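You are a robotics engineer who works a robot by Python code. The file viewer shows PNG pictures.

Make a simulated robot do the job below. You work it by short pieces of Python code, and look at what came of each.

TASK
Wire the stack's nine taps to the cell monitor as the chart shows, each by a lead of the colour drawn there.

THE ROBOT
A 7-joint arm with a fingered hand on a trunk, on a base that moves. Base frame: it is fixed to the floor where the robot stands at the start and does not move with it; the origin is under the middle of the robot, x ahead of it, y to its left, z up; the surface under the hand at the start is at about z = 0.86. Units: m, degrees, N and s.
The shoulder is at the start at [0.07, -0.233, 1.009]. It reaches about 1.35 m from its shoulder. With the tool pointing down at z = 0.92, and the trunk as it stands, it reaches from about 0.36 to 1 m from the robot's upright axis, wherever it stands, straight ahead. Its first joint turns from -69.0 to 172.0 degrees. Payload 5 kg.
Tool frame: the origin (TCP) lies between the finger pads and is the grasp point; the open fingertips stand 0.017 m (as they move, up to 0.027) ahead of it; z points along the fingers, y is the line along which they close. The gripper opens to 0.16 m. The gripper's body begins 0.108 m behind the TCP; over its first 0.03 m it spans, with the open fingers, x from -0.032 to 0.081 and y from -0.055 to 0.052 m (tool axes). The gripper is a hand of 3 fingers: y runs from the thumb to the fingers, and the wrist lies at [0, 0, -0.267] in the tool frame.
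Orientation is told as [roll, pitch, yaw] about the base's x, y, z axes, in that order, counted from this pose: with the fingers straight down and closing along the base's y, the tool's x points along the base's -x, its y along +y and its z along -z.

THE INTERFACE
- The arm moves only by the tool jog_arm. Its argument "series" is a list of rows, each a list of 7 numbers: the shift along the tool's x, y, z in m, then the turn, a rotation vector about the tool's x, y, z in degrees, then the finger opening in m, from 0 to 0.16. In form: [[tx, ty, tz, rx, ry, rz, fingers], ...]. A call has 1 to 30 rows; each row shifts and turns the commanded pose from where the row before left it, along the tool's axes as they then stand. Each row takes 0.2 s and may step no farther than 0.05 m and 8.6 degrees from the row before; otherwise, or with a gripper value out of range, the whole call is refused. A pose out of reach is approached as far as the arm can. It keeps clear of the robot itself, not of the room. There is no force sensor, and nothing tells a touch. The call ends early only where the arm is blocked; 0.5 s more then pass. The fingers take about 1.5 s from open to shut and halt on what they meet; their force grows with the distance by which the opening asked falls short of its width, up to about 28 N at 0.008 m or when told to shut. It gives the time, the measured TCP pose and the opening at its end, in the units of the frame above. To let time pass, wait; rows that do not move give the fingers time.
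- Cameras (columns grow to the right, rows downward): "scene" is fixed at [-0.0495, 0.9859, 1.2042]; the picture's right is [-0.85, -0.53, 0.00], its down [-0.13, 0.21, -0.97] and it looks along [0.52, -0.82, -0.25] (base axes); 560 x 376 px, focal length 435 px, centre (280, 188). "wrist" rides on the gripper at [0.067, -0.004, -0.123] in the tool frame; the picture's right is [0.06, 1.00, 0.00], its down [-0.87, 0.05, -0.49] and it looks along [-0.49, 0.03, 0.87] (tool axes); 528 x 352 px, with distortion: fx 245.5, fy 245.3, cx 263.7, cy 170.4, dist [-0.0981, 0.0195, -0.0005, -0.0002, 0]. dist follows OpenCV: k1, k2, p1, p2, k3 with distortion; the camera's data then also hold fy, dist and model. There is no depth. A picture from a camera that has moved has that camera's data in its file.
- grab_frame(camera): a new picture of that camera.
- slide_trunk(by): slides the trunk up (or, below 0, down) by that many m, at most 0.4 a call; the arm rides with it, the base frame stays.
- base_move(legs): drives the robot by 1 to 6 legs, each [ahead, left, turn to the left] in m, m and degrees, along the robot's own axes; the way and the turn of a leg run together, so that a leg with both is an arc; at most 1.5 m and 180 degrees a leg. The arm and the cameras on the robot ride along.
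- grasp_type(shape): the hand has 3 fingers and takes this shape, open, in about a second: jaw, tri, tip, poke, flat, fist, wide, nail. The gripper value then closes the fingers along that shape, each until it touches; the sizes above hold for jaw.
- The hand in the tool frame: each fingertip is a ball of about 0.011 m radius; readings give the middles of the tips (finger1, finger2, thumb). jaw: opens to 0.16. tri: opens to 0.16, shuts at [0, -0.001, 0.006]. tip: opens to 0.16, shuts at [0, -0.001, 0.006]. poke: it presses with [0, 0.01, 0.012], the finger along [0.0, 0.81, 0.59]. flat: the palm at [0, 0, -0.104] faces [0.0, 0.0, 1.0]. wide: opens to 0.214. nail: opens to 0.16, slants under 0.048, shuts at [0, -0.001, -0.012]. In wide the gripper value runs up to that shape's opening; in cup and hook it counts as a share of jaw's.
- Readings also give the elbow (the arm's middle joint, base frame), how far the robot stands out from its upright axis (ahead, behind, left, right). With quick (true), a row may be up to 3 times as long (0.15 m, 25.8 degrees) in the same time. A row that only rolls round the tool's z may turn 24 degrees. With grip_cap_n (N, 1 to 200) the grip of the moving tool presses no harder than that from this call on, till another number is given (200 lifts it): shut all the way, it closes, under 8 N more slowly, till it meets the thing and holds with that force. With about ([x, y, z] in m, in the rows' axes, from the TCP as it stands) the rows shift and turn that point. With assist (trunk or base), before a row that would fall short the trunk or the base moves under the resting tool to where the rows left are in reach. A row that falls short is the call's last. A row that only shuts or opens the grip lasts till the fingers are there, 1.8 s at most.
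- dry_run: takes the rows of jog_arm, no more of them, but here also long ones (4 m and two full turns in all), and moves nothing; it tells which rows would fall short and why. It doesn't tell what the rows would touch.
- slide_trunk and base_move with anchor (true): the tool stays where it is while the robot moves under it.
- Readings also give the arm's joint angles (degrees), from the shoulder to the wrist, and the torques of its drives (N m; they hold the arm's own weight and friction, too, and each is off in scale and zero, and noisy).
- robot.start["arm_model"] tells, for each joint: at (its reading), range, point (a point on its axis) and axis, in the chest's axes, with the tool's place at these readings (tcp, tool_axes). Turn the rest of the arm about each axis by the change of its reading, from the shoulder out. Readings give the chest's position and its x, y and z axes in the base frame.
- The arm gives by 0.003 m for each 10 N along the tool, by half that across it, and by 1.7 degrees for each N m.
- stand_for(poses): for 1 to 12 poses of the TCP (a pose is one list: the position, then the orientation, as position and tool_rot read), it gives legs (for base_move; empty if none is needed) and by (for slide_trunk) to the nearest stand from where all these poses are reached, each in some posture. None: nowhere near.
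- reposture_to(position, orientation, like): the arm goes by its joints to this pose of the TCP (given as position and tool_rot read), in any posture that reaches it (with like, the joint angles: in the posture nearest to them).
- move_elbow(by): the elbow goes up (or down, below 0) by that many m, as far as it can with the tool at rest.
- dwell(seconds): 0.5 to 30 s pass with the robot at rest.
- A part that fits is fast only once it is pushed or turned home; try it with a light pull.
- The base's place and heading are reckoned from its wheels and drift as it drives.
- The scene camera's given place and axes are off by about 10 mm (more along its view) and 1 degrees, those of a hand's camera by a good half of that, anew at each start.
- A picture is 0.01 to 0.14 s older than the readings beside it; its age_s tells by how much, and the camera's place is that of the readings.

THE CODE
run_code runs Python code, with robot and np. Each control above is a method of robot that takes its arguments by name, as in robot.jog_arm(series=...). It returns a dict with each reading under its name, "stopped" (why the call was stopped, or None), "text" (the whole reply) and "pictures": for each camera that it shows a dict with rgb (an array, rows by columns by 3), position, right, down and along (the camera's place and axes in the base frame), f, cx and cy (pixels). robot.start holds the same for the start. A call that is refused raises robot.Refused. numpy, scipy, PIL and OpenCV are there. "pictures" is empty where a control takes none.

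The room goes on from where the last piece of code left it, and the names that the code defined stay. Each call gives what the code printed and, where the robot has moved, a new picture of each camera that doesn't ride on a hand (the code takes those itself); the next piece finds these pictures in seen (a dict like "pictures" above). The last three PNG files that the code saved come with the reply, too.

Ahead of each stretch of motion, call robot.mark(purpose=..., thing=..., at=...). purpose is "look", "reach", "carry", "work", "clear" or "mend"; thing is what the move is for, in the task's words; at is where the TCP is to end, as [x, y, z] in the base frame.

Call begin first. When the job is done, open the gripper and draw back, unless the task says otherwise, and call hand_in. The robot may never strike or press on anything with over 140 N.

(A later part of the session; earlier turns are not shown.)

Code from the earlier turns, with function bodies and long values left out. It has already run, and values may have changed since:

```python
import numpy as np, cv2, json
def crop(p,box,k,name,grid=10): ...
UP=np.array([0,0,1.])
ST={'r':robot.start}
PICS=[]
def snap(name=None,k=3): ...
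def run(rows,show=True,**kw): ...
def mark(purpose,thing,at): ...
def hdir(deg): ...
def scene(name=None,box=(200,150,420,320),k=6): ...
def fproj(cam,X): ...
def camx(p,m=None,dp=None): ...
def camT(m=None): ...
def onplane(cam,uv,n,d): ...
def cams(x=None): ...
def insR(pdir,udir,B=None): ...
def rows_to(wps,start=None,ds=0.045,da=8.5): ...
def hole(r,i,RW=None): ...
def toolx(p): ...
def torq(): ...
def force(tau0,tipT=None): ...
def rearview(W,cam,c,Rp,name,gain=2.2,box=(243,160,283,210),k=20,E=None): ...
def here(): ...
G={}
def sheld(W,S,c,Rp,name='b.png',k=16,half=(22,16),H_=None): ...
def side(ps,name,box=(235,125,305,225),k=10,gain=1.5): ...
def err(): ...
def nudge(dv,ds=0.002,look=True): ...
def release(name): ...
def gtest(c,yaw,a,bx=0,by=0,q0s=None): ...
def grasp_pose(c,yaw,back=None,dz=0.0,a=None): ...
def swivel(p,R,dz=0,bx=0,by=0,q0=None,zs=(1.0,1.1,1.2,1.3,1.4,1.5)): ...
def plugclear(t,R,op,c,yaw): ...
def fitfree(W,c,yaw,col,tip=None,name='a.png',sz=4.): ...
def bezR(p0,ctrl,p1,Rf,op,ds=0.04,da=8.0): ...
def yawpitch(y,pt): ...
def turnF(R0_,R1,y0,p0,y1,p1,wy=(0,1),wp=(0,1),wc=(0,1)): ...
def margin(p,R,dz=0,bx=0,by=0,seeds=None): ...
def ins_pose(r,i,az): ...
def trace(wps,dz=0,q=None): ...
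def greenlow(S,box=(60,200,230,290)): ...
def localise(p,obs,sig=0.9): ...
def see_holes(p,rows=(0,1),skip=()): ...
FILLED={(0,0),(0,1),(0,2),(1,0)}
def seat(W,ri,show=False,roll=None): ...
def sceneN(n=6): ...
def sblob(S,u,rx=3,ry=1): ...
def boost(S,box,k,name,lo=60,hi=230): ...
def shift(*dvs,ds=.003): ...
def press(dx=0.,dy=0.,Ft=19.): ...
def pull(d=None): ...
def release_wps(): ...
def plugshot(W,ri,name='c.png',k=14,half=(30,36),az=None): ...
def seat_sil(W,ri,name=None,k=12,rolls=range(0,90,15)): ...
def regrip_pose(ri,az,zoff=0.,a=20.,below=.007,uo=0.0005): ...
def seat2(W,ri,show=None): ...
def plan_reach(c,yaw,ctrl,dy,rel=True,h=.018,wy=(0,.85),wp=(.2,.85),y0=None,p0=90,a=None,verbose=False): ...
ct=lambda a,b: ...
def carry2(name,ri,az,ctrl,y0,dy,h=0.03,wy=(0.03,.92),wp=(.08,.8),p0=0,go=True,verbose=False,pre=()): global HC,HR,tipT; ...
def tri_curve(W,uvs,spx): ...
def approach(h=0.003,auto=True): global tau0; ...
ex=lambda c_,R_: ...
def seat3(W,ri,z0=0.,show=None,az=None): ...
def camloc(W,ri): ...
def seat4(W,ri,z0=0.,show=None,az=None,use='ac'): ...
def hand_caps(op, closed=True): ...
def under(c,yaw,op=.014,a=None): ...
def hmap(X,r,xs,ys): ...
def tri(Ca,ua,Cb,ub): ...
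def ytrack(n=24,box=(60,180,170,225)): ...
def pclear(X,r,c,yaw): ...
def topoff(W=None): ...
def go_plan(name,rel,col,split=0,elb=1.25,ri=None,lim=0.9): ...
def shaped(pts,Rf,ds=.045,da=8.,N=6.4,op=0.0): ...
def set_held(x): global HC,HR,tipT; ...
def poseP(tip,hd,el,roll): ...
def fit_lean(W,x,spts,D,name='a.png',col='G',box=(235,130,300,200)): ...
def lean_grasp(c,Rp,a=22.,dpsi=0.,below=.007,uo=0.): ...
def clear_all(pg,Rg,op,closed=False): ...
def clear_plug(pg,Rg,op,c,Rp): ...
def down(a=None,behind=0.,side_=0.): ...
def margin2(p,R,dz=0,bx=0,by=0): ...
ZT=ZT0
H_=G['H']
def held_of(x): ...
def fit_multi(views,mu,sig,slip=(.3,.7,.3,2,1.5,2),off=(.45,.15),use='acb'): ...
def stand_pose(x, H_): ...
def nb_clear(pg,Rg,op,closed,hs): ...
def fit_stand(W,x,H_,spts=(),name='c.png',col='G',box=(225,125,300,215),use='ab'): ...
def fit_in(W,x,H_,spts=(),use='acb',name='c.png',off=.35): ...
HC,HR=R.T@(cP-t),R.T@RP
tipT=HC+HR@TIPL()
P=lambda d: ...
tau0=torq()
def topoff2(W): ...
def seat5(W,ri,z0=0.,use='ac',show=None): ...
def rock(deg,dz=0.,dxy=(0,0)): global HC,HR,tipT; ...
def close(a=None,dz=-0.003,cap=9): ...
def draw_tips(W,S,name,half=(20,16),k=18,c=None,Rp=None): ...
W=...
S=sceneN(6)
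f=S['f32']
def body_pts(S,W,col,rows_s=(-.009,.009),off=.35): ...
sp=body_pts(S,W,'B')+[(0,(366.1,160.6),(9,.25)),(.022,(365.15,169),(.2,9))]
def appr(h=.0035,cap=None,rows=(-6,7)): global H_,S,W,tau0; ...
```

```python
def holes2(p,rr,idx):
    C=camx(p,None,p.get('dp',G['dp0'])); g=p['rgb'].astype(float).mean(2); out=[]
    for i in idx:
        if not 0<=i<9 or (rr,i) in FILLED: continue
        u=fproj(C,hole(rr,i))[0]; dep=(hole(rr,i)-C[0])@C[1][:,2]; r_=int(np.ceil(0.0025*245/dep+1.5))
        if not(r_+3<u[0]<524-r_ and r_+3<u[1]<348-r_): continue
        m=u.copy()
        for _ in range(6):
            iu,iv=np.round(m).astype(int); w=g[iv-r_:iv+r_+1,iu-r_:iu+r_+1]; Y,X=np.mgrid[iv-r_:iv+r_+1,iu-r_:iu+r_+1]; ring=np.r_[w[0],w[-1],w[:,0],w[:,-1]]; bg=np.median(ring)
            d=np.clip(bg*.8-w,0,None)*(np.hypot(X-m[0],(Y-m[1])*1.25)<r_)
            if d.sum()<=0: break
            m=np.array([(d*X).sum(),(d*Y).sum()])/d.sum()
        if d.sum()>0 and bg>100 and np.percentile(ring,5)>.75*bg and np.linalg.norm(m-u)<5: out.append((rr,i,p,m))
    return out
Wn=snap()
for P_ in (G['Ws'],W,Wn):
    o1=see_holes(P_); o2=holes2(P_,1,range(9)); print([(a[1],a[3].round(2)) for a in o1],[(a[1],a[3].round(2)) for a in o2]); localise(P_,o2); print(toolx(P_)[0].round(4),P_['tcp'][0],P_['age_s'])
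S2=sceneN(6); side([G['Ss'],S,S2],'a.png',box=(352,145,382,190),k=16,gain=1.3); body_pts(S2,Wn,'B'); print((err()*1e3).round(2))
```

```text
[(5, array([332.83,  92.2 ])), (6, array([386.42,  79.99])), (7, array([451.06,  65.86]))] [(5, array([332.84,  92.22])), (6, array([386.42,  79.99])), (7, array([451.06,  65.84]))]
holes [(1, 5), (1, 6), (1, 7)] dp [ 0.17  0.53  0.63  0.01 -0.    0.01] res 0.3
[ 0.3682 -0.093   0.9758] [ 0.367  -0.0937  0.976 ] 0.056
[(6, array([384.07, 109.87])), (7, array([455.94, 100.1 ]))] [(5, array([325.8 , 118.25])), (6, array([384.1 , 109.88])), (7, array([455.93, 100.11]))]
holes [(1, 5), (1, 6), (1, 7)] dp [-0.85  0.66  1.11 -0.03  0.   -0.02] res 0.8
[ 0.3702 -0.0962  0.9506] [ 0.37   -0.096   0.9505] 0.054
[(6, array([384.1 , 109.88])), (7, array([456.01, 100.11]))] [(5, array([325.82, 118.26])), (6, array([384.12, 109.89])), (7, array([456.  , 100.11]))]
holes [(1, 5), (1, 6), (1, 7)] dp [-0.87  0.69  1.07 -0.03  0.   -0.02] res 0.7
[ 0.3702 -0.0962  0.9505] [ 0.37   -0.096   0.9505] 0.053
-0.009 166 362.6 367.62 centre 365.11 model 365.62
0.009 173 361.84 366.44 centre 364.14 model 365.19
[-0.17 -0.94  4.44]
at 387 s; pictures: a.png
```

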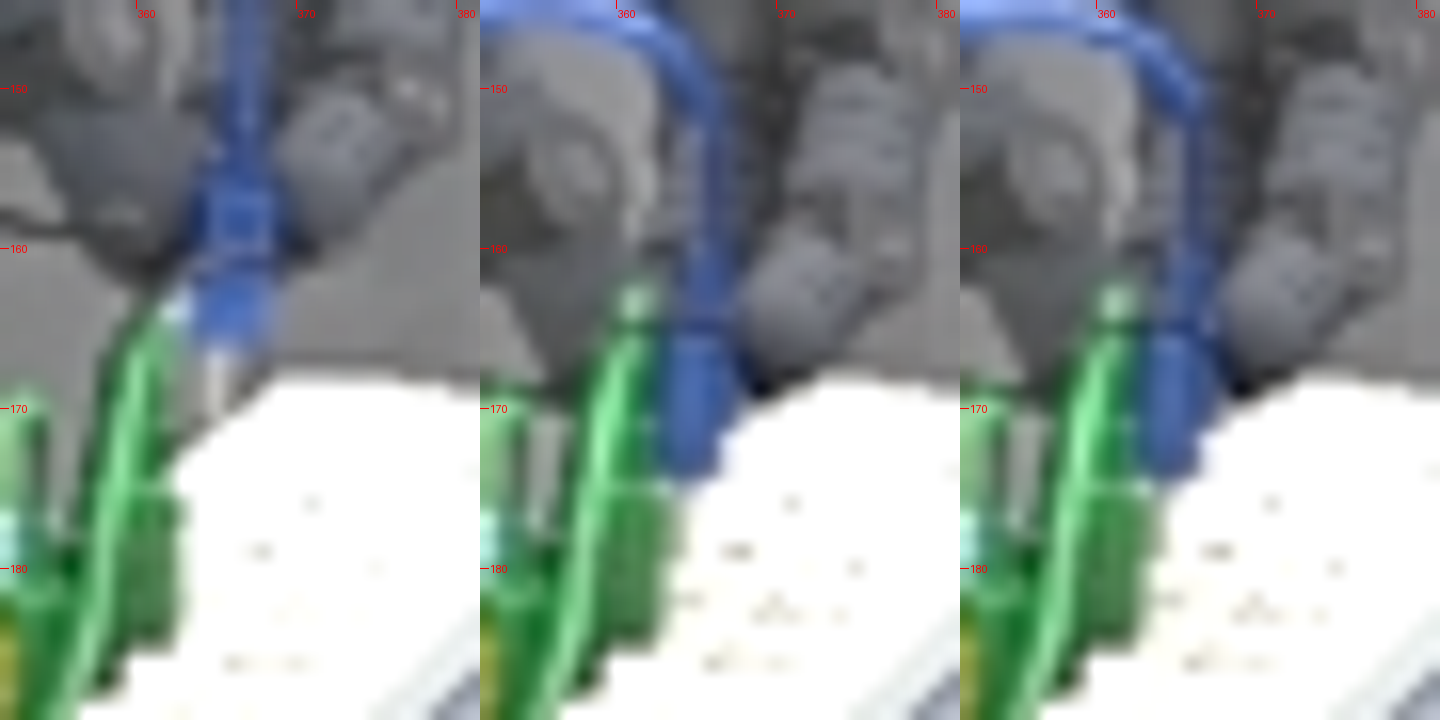

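```python
sp2=[(-.009,(365.1,166),(.3,9)),(.009,(364.4,172),(.3,9)),(.024,(363.95,178),(.2,9)),(.0135,(364.3,174.4),(9,.3))]
sp1=[(s,uv,(max(sg[0],.2),sg[1])) for s,uv,sg in sp]
for use in ('acb','cb','acrb'):
  for slip in ((.3,.5,.3,2,1.,1.5),(.3,.5,.3,2,4,2)):
    fit_multi([(G['Ws'],sp1),(Wn,sp2)],np.array([1,-.7,-3.2,-3,-3,2.]),(1,2,1.2,5,5,4),slip=slip,off=(.42,.08),use=use)
rearview(Wn,camT(),HC,HR,'c.png',2.0); sheld(Wn,S2,HC,HR,half=(14,18),k=22,H_=H_)
```

```text
[[ 1.8 -0.3 -3.6 -6.4 -1.5  4. ]
 [ 1.8  0.3 -3.5 -6.2 -1.6  5.7]] off 0.42 tip-hole [1.59 1.61 4.63] +- [1.1 2.3 0.4]
[[ 1.8 -0.2 -3.6 -6.4 -1.   3.9]
 [ 1.8  0.3 -3.6 -6.2 -1.9  5.8]] off 0.42 tip-hole [1.72 1.53 4.62] +- [1.1 2.3 0.4]
[[ 2.1 -0.3 -3.1 -5.9 -3.6  3.5]
 [ 2.1  0.3 -3.1 -5.7 -3.6  5.2]] off 0.43 tip-hole [2.3  0.03 4.22] +- [1.2 2.5 0.5]
[[ 2.1 -0.3 -3.1 -5.9 -3.4  3.4]
 [ 2.1  0.3 -3.1 -5.7 -3.6  5.3]] off 0.43 tip-hole [2.35 0.06 4.22] +- [1.2 2.6 0.5]
[[ 2.  -0.5 -3.  -3.7 -5.2  3.3]
 [ 1.9 -0.1 -3.  -3.5 -5.5  4.5]] off 0.4 tip-hole [ 2.44 -1.53  4.45] +- [1.  1.3 0.4]
[[ 2.  -0.5 -3.  -3.6 -4.7  3.2]
 [ 2.  -0.1 -3.  -3.4 -6.1  4.7]] off 0.4 tip-hole [ 2.73 -1.81  4.43] +- [1.  1.4 0.4]
scene tip [363.46 179.72] root [364.13 174.07]
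at 387 s; pictures: c.png, b.png
```

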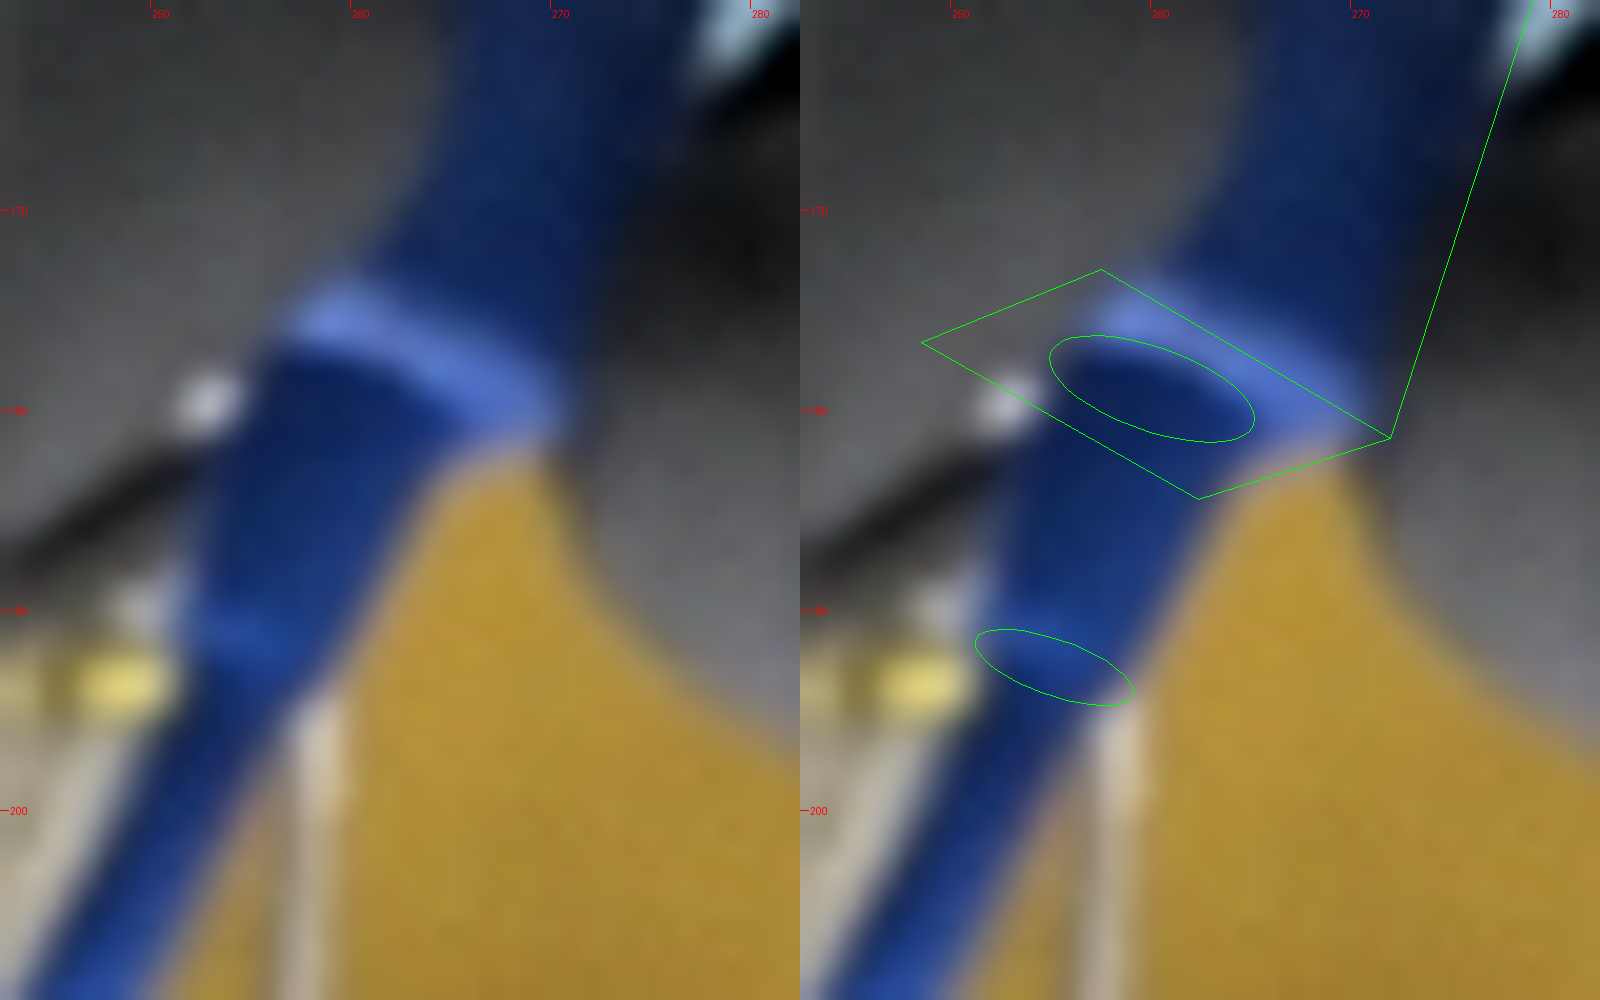

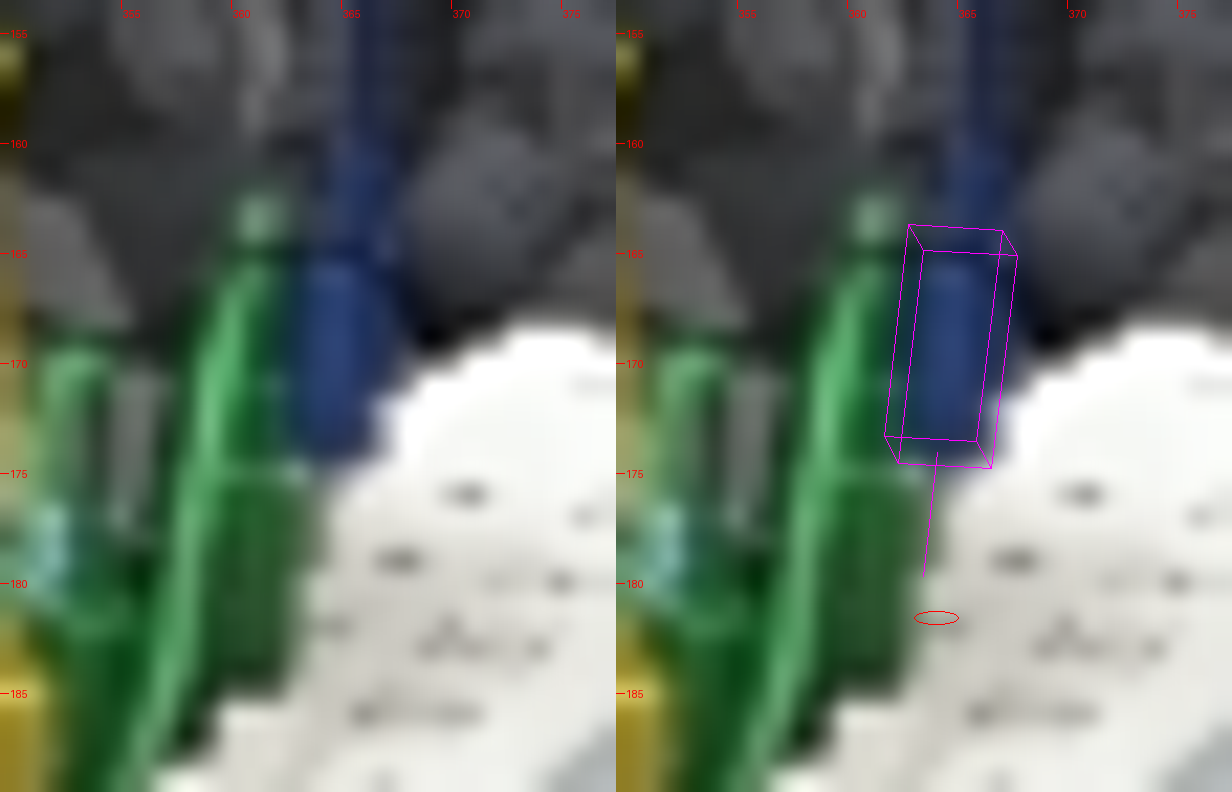

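```python
set_held(np.array([2,0,-3.05,-4,-4.8,4.8])); print((err()*1e3).round(2))
def look_ins(refit=True,**kw):
    H_=G['H']; W=snap(); r_,i=G['ri']; localise(W,holes2(W,r_,range(9))); S=scene(); Wp=G['Wa']; G['Wa'],G['Sa']=W,S
    t,R=toolx(W); print('tip-hole',((t+R@tipT-H_)*1e3).round(2),'F',force(tau0,tipT).round(1),'tips y',np.array(ST['r']['fingertips'])[:,1]); sheld(W,S,HC,HR,half=(14,18),k=22,H_=H_); print('scene hole',fproj(cams(),H_)[0].round(2))
    side([Wp,W],'c.png',box=(240,150,290,215),k=12,gain=3 if G['col']=='K' else 1.8); return W
mark('work','blue lead plug into socket E',G['H']-here()[1]@tipT-[0,0,.016]); tau0=torq()
W=shift([-2.3,.9,-2.0],[0,0,-5.7]); o=topoff2(W)
```

```text
[ 2.36 -0.95  4.36]
holes [(1, 6), (1, 7)] dp [ 0.09  0.83 -0.55  0.01  0.    0.01] res 0.2
tip-hole [ 0.83  0.53 -2.63] F [-0.  -0.2  1. ] tips y [ 0.0072  0.0144 -0.0115]
scene tip [363.64 182.53] root [364.28 176.85]
scene hole [364.06 181.59]
top off xy, proud [-1.71  0.88 13.76] slip in picture [ 0.07 -0.51]
at 389 s; pictures: scene, b.png, c.png
```

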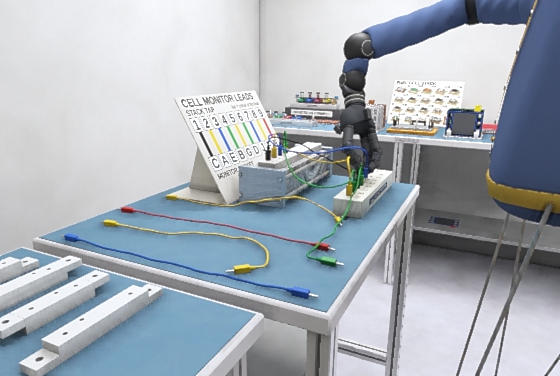

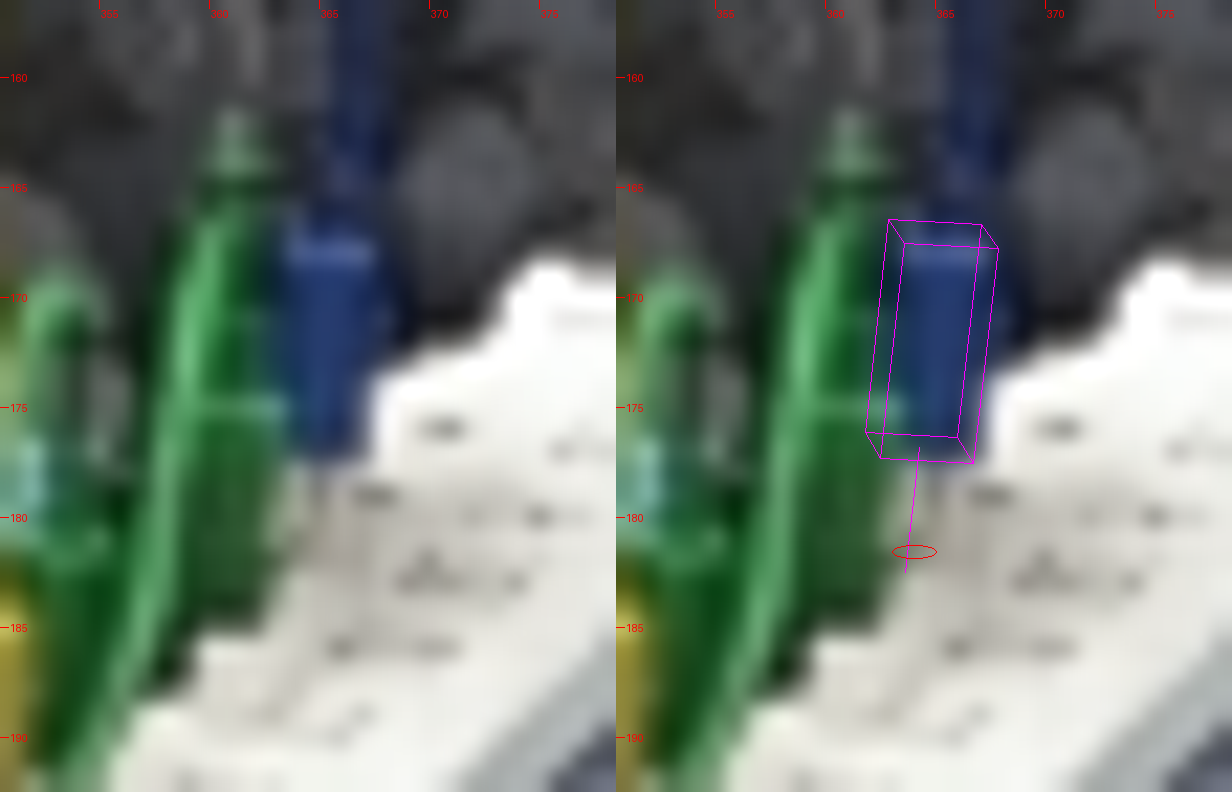

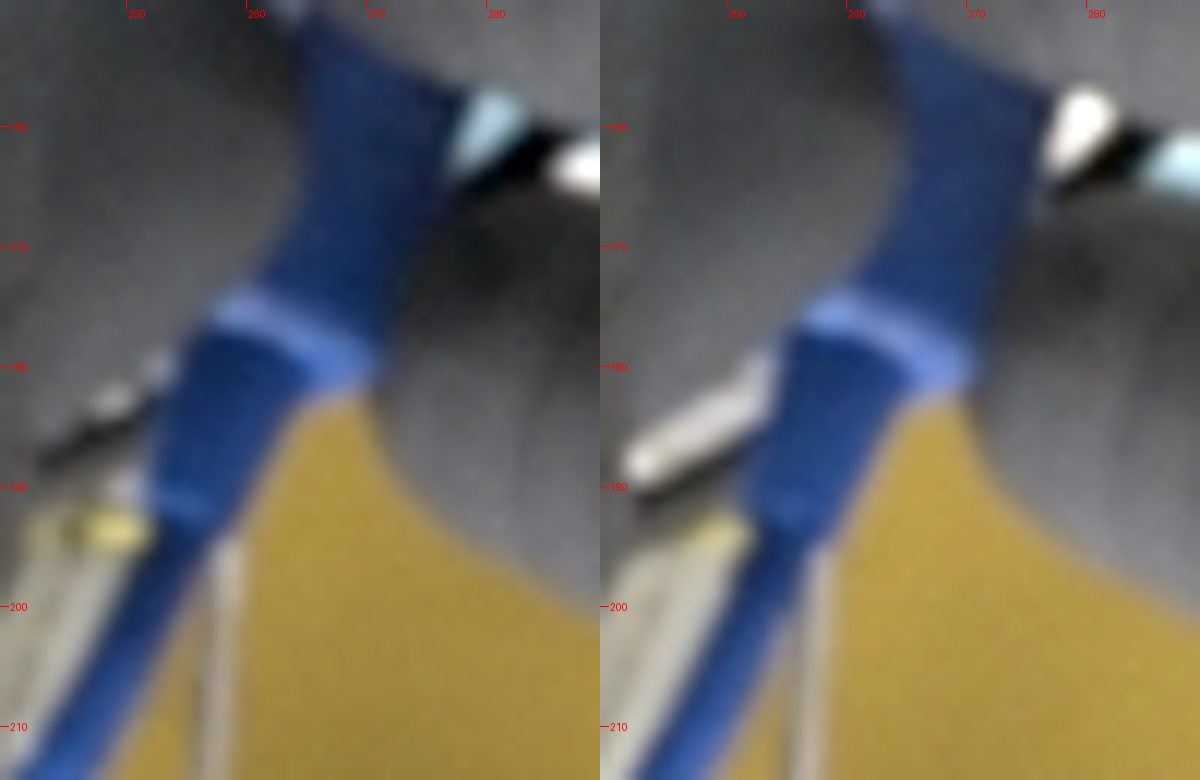

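```python
def press(*dvs,cap=None,ds=.003):
    t,R=here(); P=t+np.cumsum(np.array(dvs,float),0)/1e3; run(rows_to([(p,R,0.0,ds) for p in P],start=(t,R)),False,**({'grip_cap_n':cap} if cap else {})); W=look_ins(); return W,topoff2(W)
W,o=press([.6,-.4,-3],[0,0,-8.5],cap=200); print(ST['r']['fingertips'])
```

```text
holes [(1, 6), (1, 7)] dp [-0.63  0.    0.75  0.    0.    0.01] res 0.5
tip-hole [  1.42  -0.63 -10.79] F [ 1.2  0.6 12.5] tips y [ 0.0008  0.0144 -0.0087]
scene tip [363.41 185.31] root [364.06 179.65]
scene hole [364.06 181.59]
top off xy, proud [-2.12 -1.18  6.47] slip in picture [ 1.25 -1.51]
[[0.0151, 0.0008, 0.0031], [-0.0152, 0.0144, 0.007], [-0.0005, -0.0087, 0.0036]]
at 390 s; pictures: scene, b.png, c.png
```

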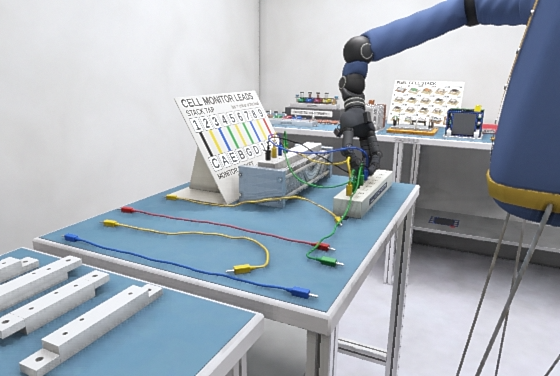

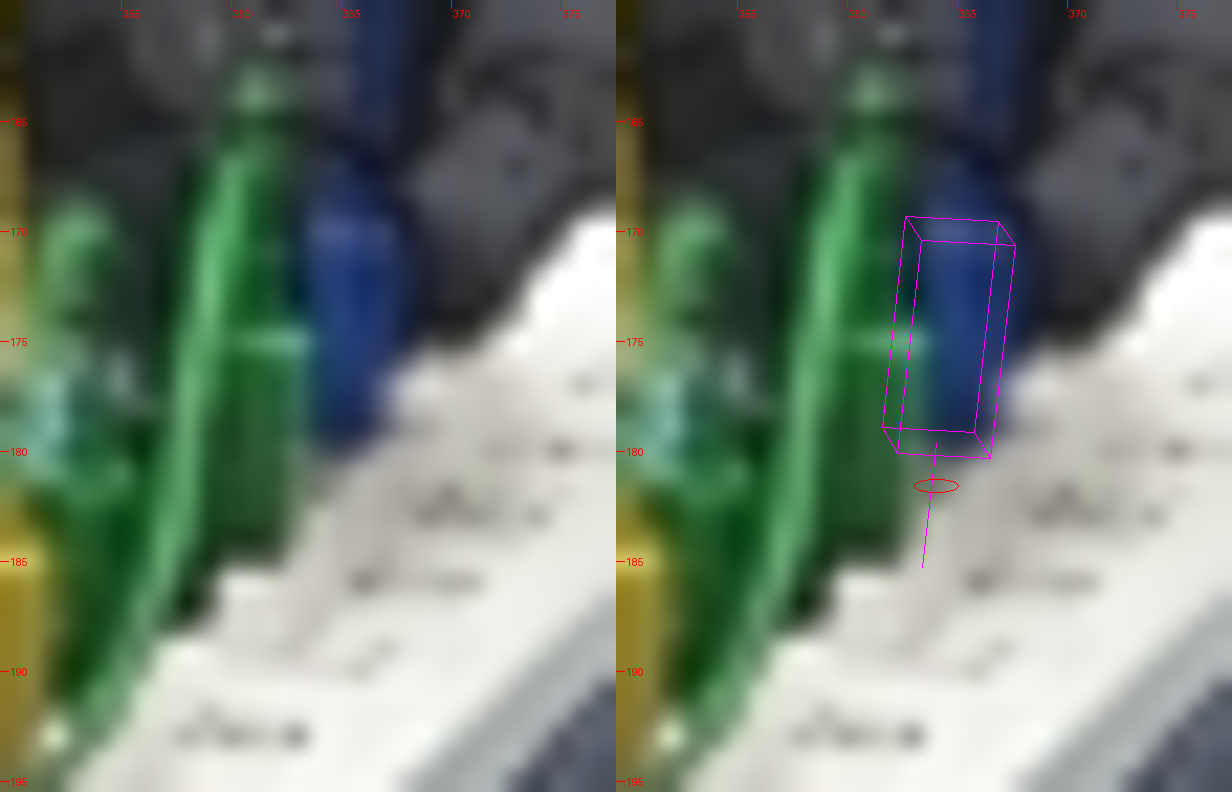

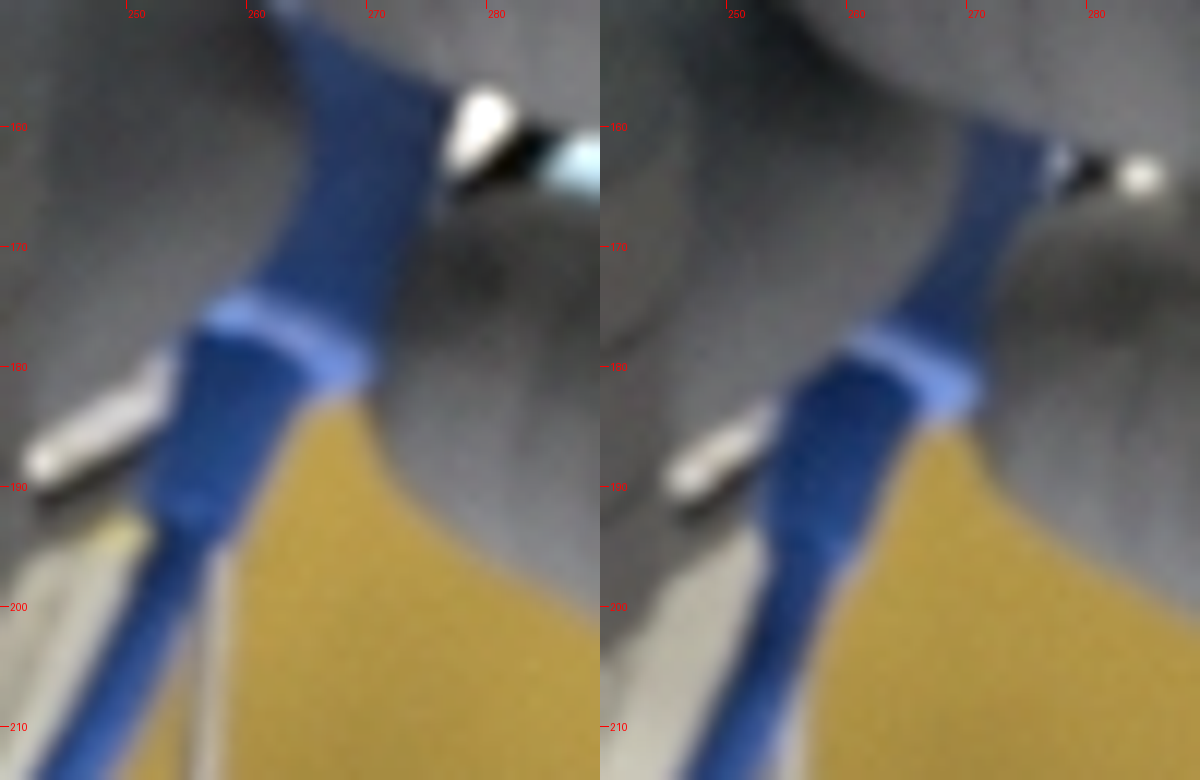

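```python
W,o=press([.8,1.8,-3],[0,0,-5.8]); print(ST['r']['fingertips'],seat5(W,G['ri'],o[2]))
```

```text
holes [(1, 6), (1, 7)] dp [-0.51  0.59 -0.07  0.01  0.    0.  ] res 0.2
tip-hole [  2.05   0.89 -17.16] F [-1.  -3.8 20.8] tips y [ 0.0008  0.0144 -0.0084]
scene tip [362.84 187.66] root [363.45 182.02]
scene hole [364.06 181.59]
top off xy, proud [-1.29  0.62  0.4 ] slip in picture [ 1.03 -1.82]
[[0.0151, 0.0008, 0.0031], [-0.0152, 0.0144, 0.007], [0.0002, -0.0084, 0.0033]] [ 1.18 -0.34]
at 391 s; pictures: scene, b.png, c.png
```

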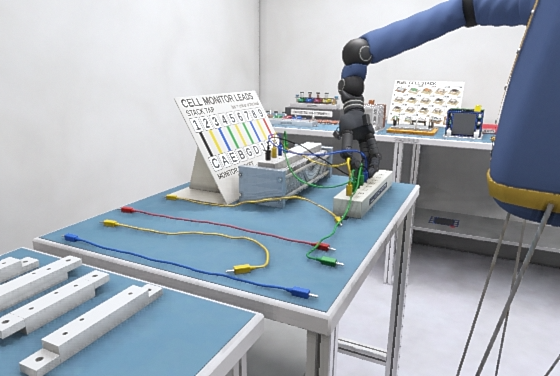

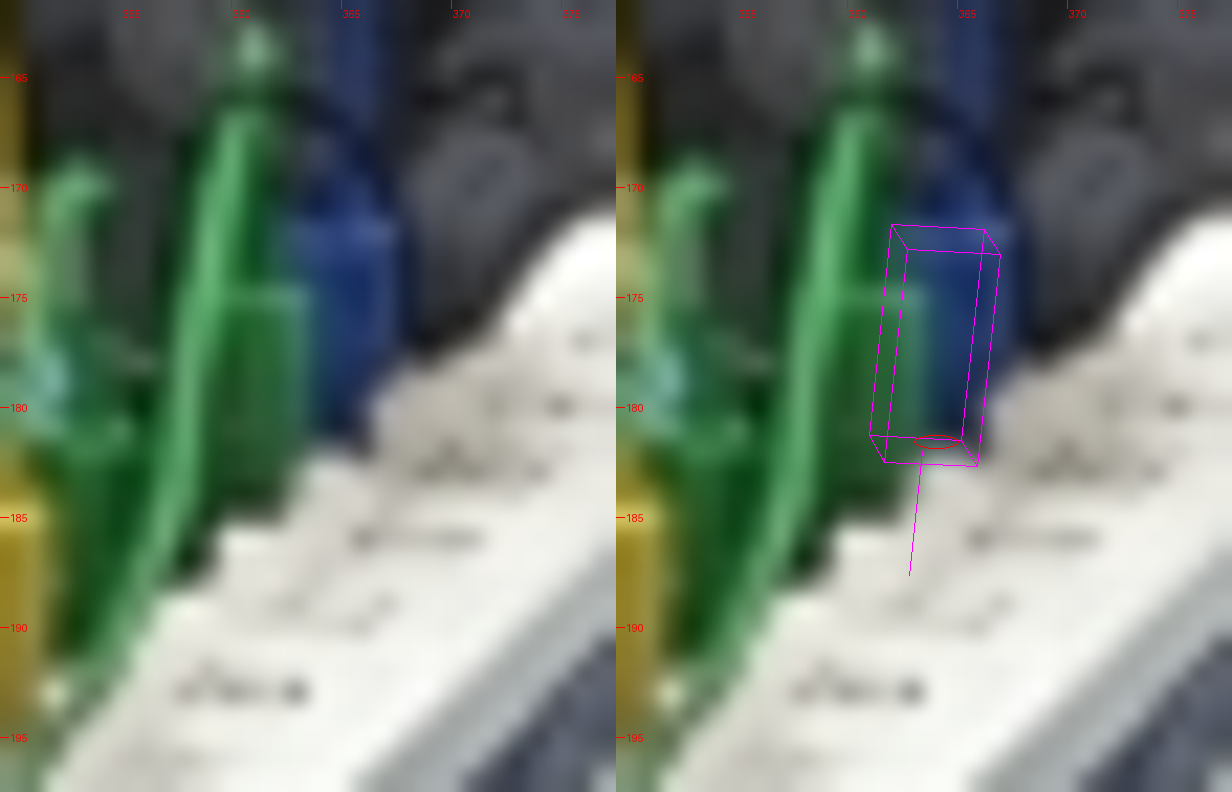

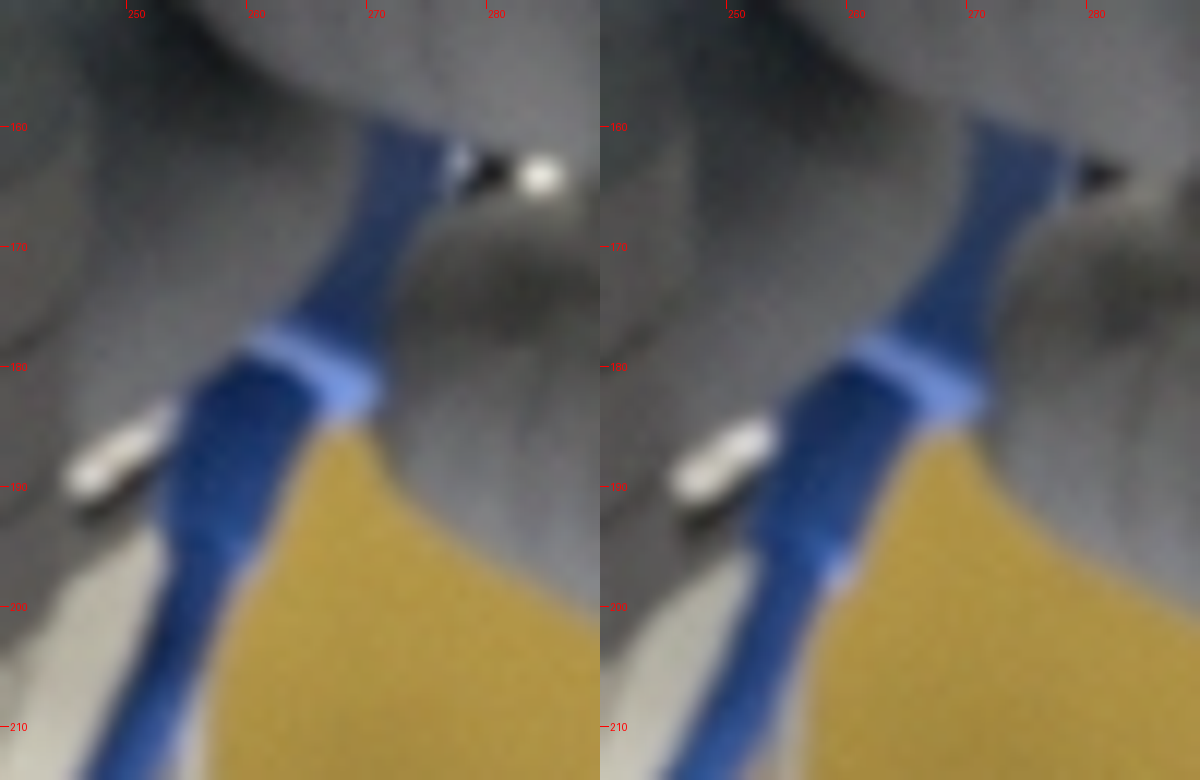

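```python
W=nudge([0,0,7.8],ds=.005); o=topoff2(W); print(seat5(W,G['ri'],o[2]),ST['r']['fingertips'])
S=sceneN(4); crop(S,(50,120,400,310),4,'a.png',grid=20)
```

```text
holes [(1, 6), (1, 7)] dp [-0.89 -0.35 -0.19  0.01  0.   -0.  ] res 0.4
tip-hole [  1.68   1.14 -15.98] F [ 1.2 -3.7 -0.6] tips y [ 0.0008  0.0149 -0.0085]
scene tip [362.96 187.28] root [363.59 181.64]
scene hole [364.06 181.59]
top off xy, proud [-1.57  0.63  0.64] slip in picture [ 1.27 -0.79]
[ 1.53 -0.46] [[0.0151, 0.0008, 0.0031], [-0.015, 0.0149, 0.0082], [0.0002, -0.0085, 0.0037]]
at 392 s; pictures: scene, b.png, c.png, a.png
```

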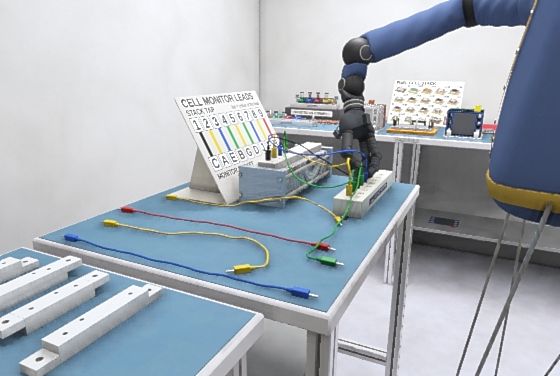

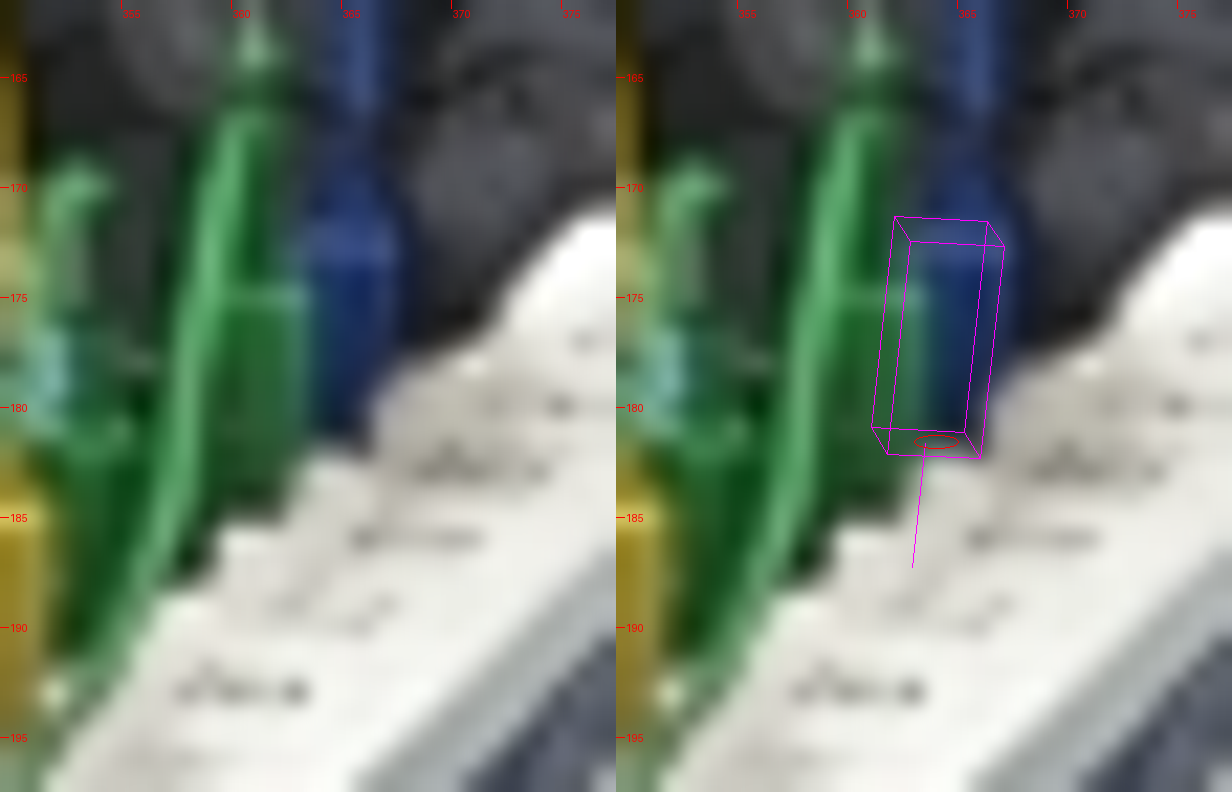

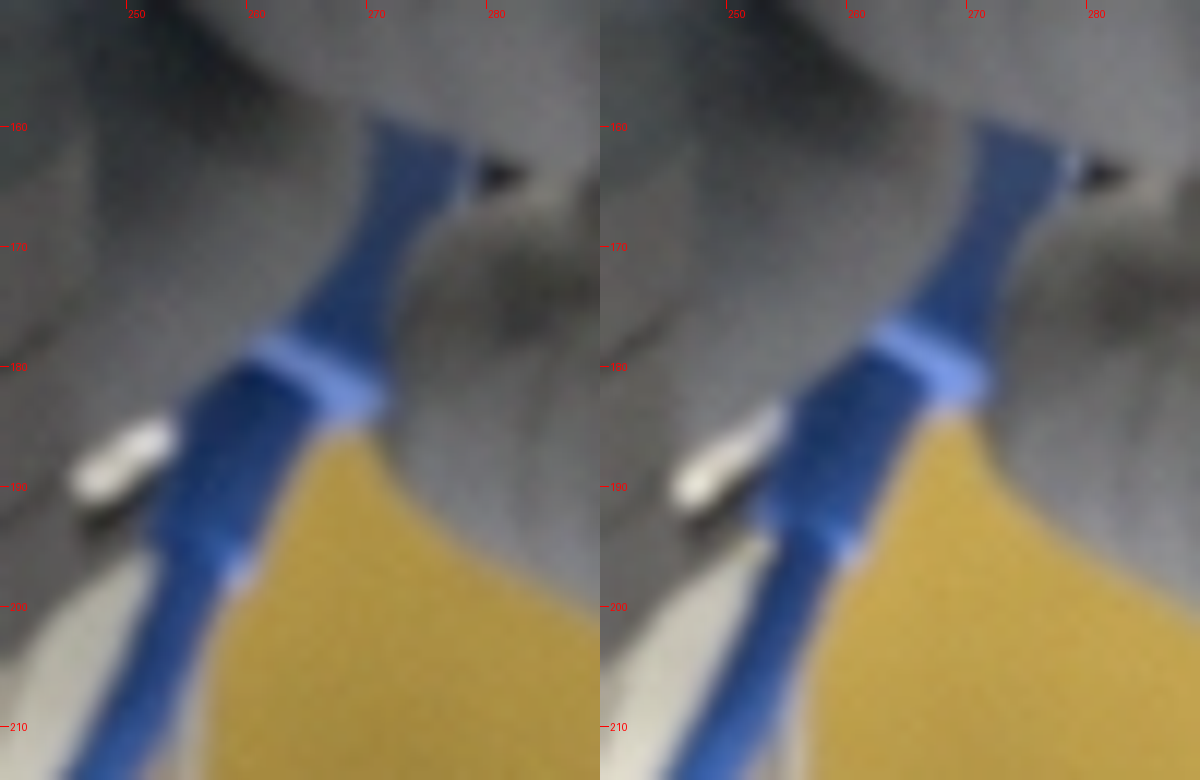

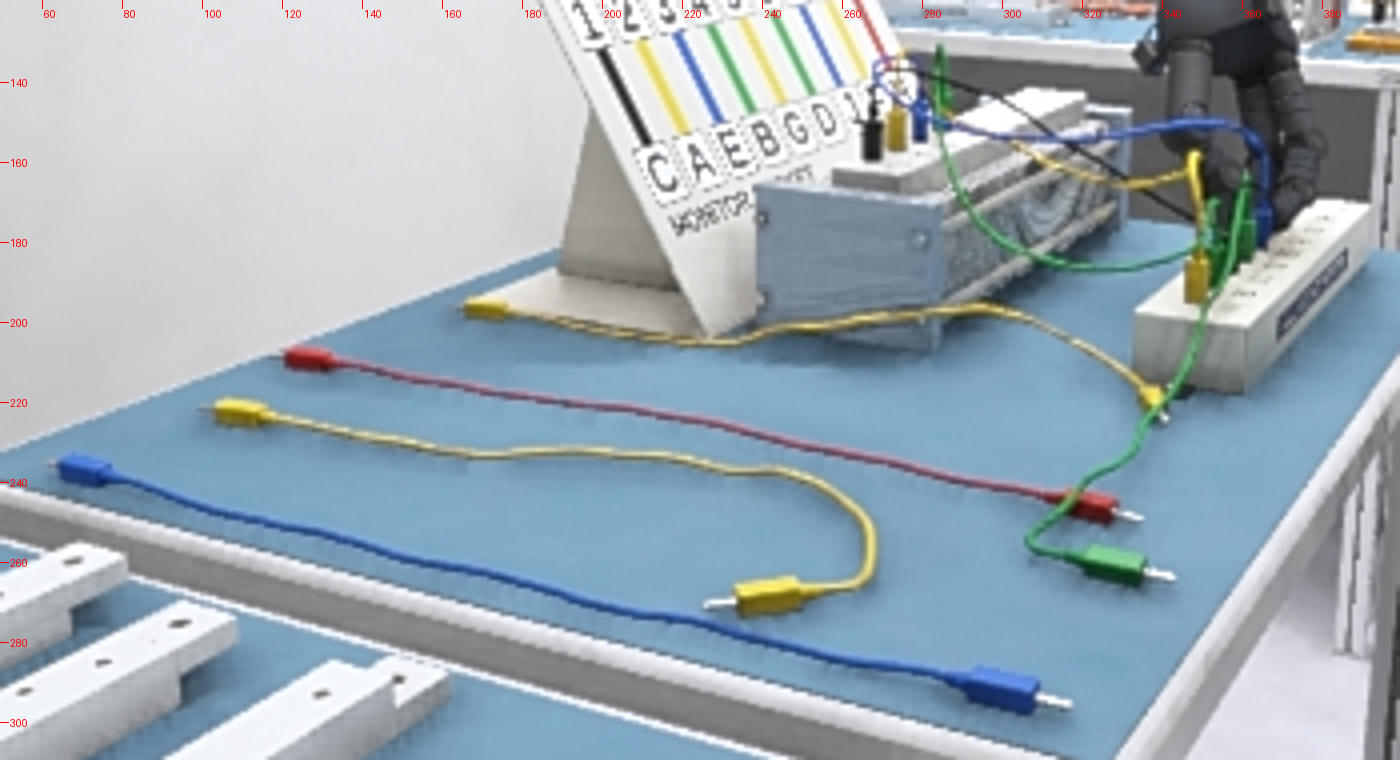

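```python
W=nudge([0,0,2.0],ds=.005); o=topoff2(W); print(ST['r']['fingertips']); FILLED.add((1,4))
def caps_from(tips):
    S=[]
    for n,p in enumerate(np.array(tips)):
        if n==2: ch=[(p,.011),(p+[0,-.011,-.025],.013),(p+[0,-.034,-.06],.016),(np.array([0,-.042,-.085]),.016)]
        else: ch=[(p,.0103),(p+[0,.019,-.017],.012),(p+[0,.04,-.046],.014),(np.array([p[0],.048,-.075]),.015)]
        for (a,ra),(b,rb) in zip(ch,ch[1:]):
            for s in np.linspace(0,1,7): S.append((*(a+(b-a)*s),ra+(rb-ra)*s,n))
    return np.array(S)
tipsF=[[.015,.001,.003],[-.015,.0145,.007],[0,-.0087,.0035]]; tipsO=[[.015,.0175,.006],[-.015,.0175,.007],[0,-.019,.005]]
for az in (-125,-140,-150,-160,-170,-180,-190,-200):
    Ri=insR(HR[:,0],hdir(az)); out=[]
    for tp,dz in ((tipsF,.0105),(tipsF,0),(tipsO,0)):
        p=hole(0,6)+[0,0,-.016+dz]-Ri@tipT; S_=caps_from(tp); X=p+S_[:,:3]@Ri.T; o=[]
        for j in (5,7):
            d=X-hole(0,j); r_=np.hypot(d[:,0],d[:,1]); o.append(round(float(min((np.hypot(np.maximum(r_-rad,0),np.maximum(d[:,2]-top,0))-S_[:,3]).min() for rad,top in((.007,.027),(.0035,.037))))*1e3,1))
        out.append(o)
    print(az,out,margin2(p,Ri))
```

```text
holes [(1, 6), (1, 7)] dp [-0.27  1.36 -0.12  0.    0.   -0.  ] res 0.1
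tip-hole [  1.36   1.6  -15.49] F [ 1.4 -2.9 -8.3] tips y [ 0.0008  0.0149 -0.0085]
scene tip [363.02 187.17] root [363.65 181.52]
scene hole [364.06 181.59]
top off xy, proud [-1.85  0.91  0.71] slip in picture [ 1.42 -0.34]
[[0.0151, 0.0008, 0.0031], [-0.015, 0.0149, 0.0082], [0.0002, -0.0085, 0.0037]]
-125 [[18.5, -5.8], [17.7, -5.8], [18.4, 2.7]] (29, [77, 71, -80, 115, -54, 7, -43])
-140 [[14.5, 0.1], [13.6, -5.4], [13.5, -4.9]] (23, [75, 72, -79, 121, -53, -5, -27])
-150 [[11.9, 1.6], [10.9, -3.5], [10.3, -8.2]] (20, [75, 72, -79, 124, -54, -14, -16])
-160 [[9.5, 3.7], [8.2, -0.1], [7.2, -8.4]] (17, [76, 71, -81, 127, -56, -22, -4])
-170 [[7.0, 6.5], [4.6, 3.0], [3.7, -5.9]] (15, [81, 68, -86, 129, -60, -29, 10])
-180 [[3.7, 8.9], [0.2, 6.3], [-0.7, -3.5]] (13, [89, 64, -94, 131, -65, -35, 27])
-190 [[-1.2, 11.3], [-4.7, 9.6], [-5.8, 0.0]] (13, [98, 58, -106, 131, -70, -38, 47])
-200 [[-6.0, 14.0], [-9.1, 12.8], [-10.3, 3.5]] (10, [107, 50, -117, 131, -74, -38, 67])
at 392 s; pictures: scene, b.png, c.png
```

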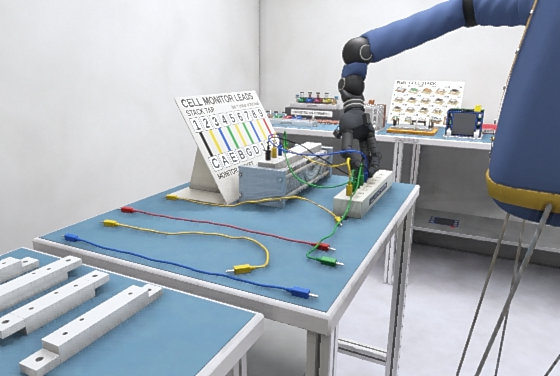

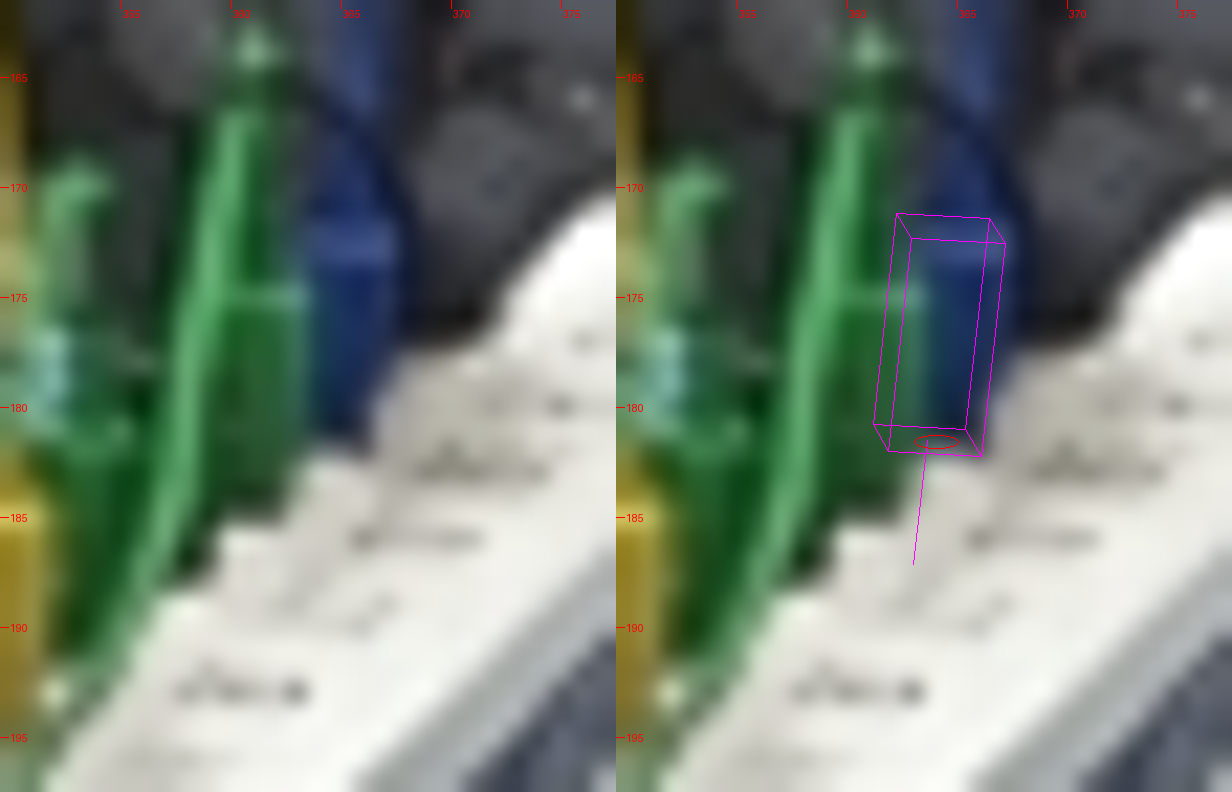

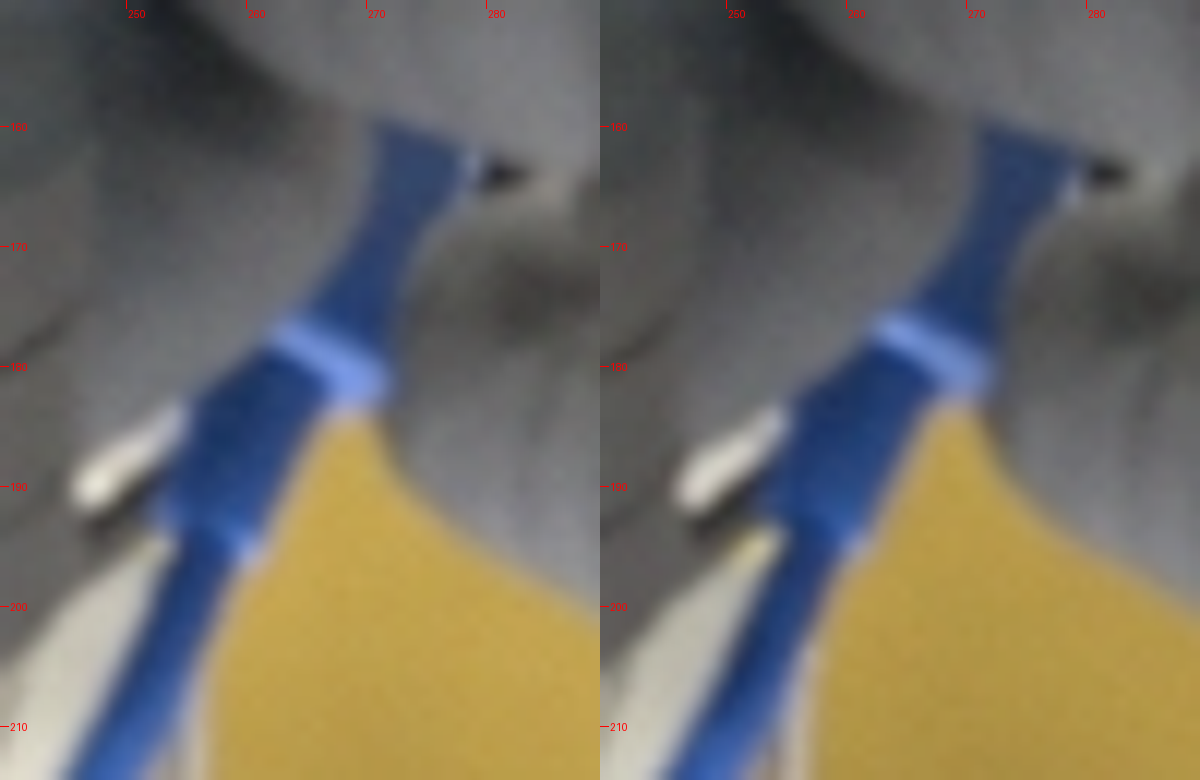

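```python
S=sceneN(8); side([S],'a.png',box=(150,180,240,215),k=16,gain=1.1); side([S],'b.png',box=(310,195,355,235),k=20,gain=1.1)
Wb=[p for p in PICS if abs(p['tcp'][0][0]-.3218)<.002 and abs(p['tcp'][0][1]-.232)<.002][0]; a_,b_=onplane(camx(Wb),[(68,107.5),(146,108.3)],UP,ZT+.0057); d=b_-a_; print(a_,b_,np.linalg.norm(d),np.degrees(np.arctan2(d[1],d[0])))
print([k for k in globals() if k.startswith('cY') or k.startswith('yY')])
```

```text
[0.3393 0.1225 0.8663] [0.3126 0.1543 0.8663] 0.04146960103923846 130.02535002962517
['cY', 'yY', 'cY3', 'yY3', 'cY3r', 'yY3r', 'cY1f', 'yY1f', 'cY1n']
at 392 s; pictures: a.png, b.png
```

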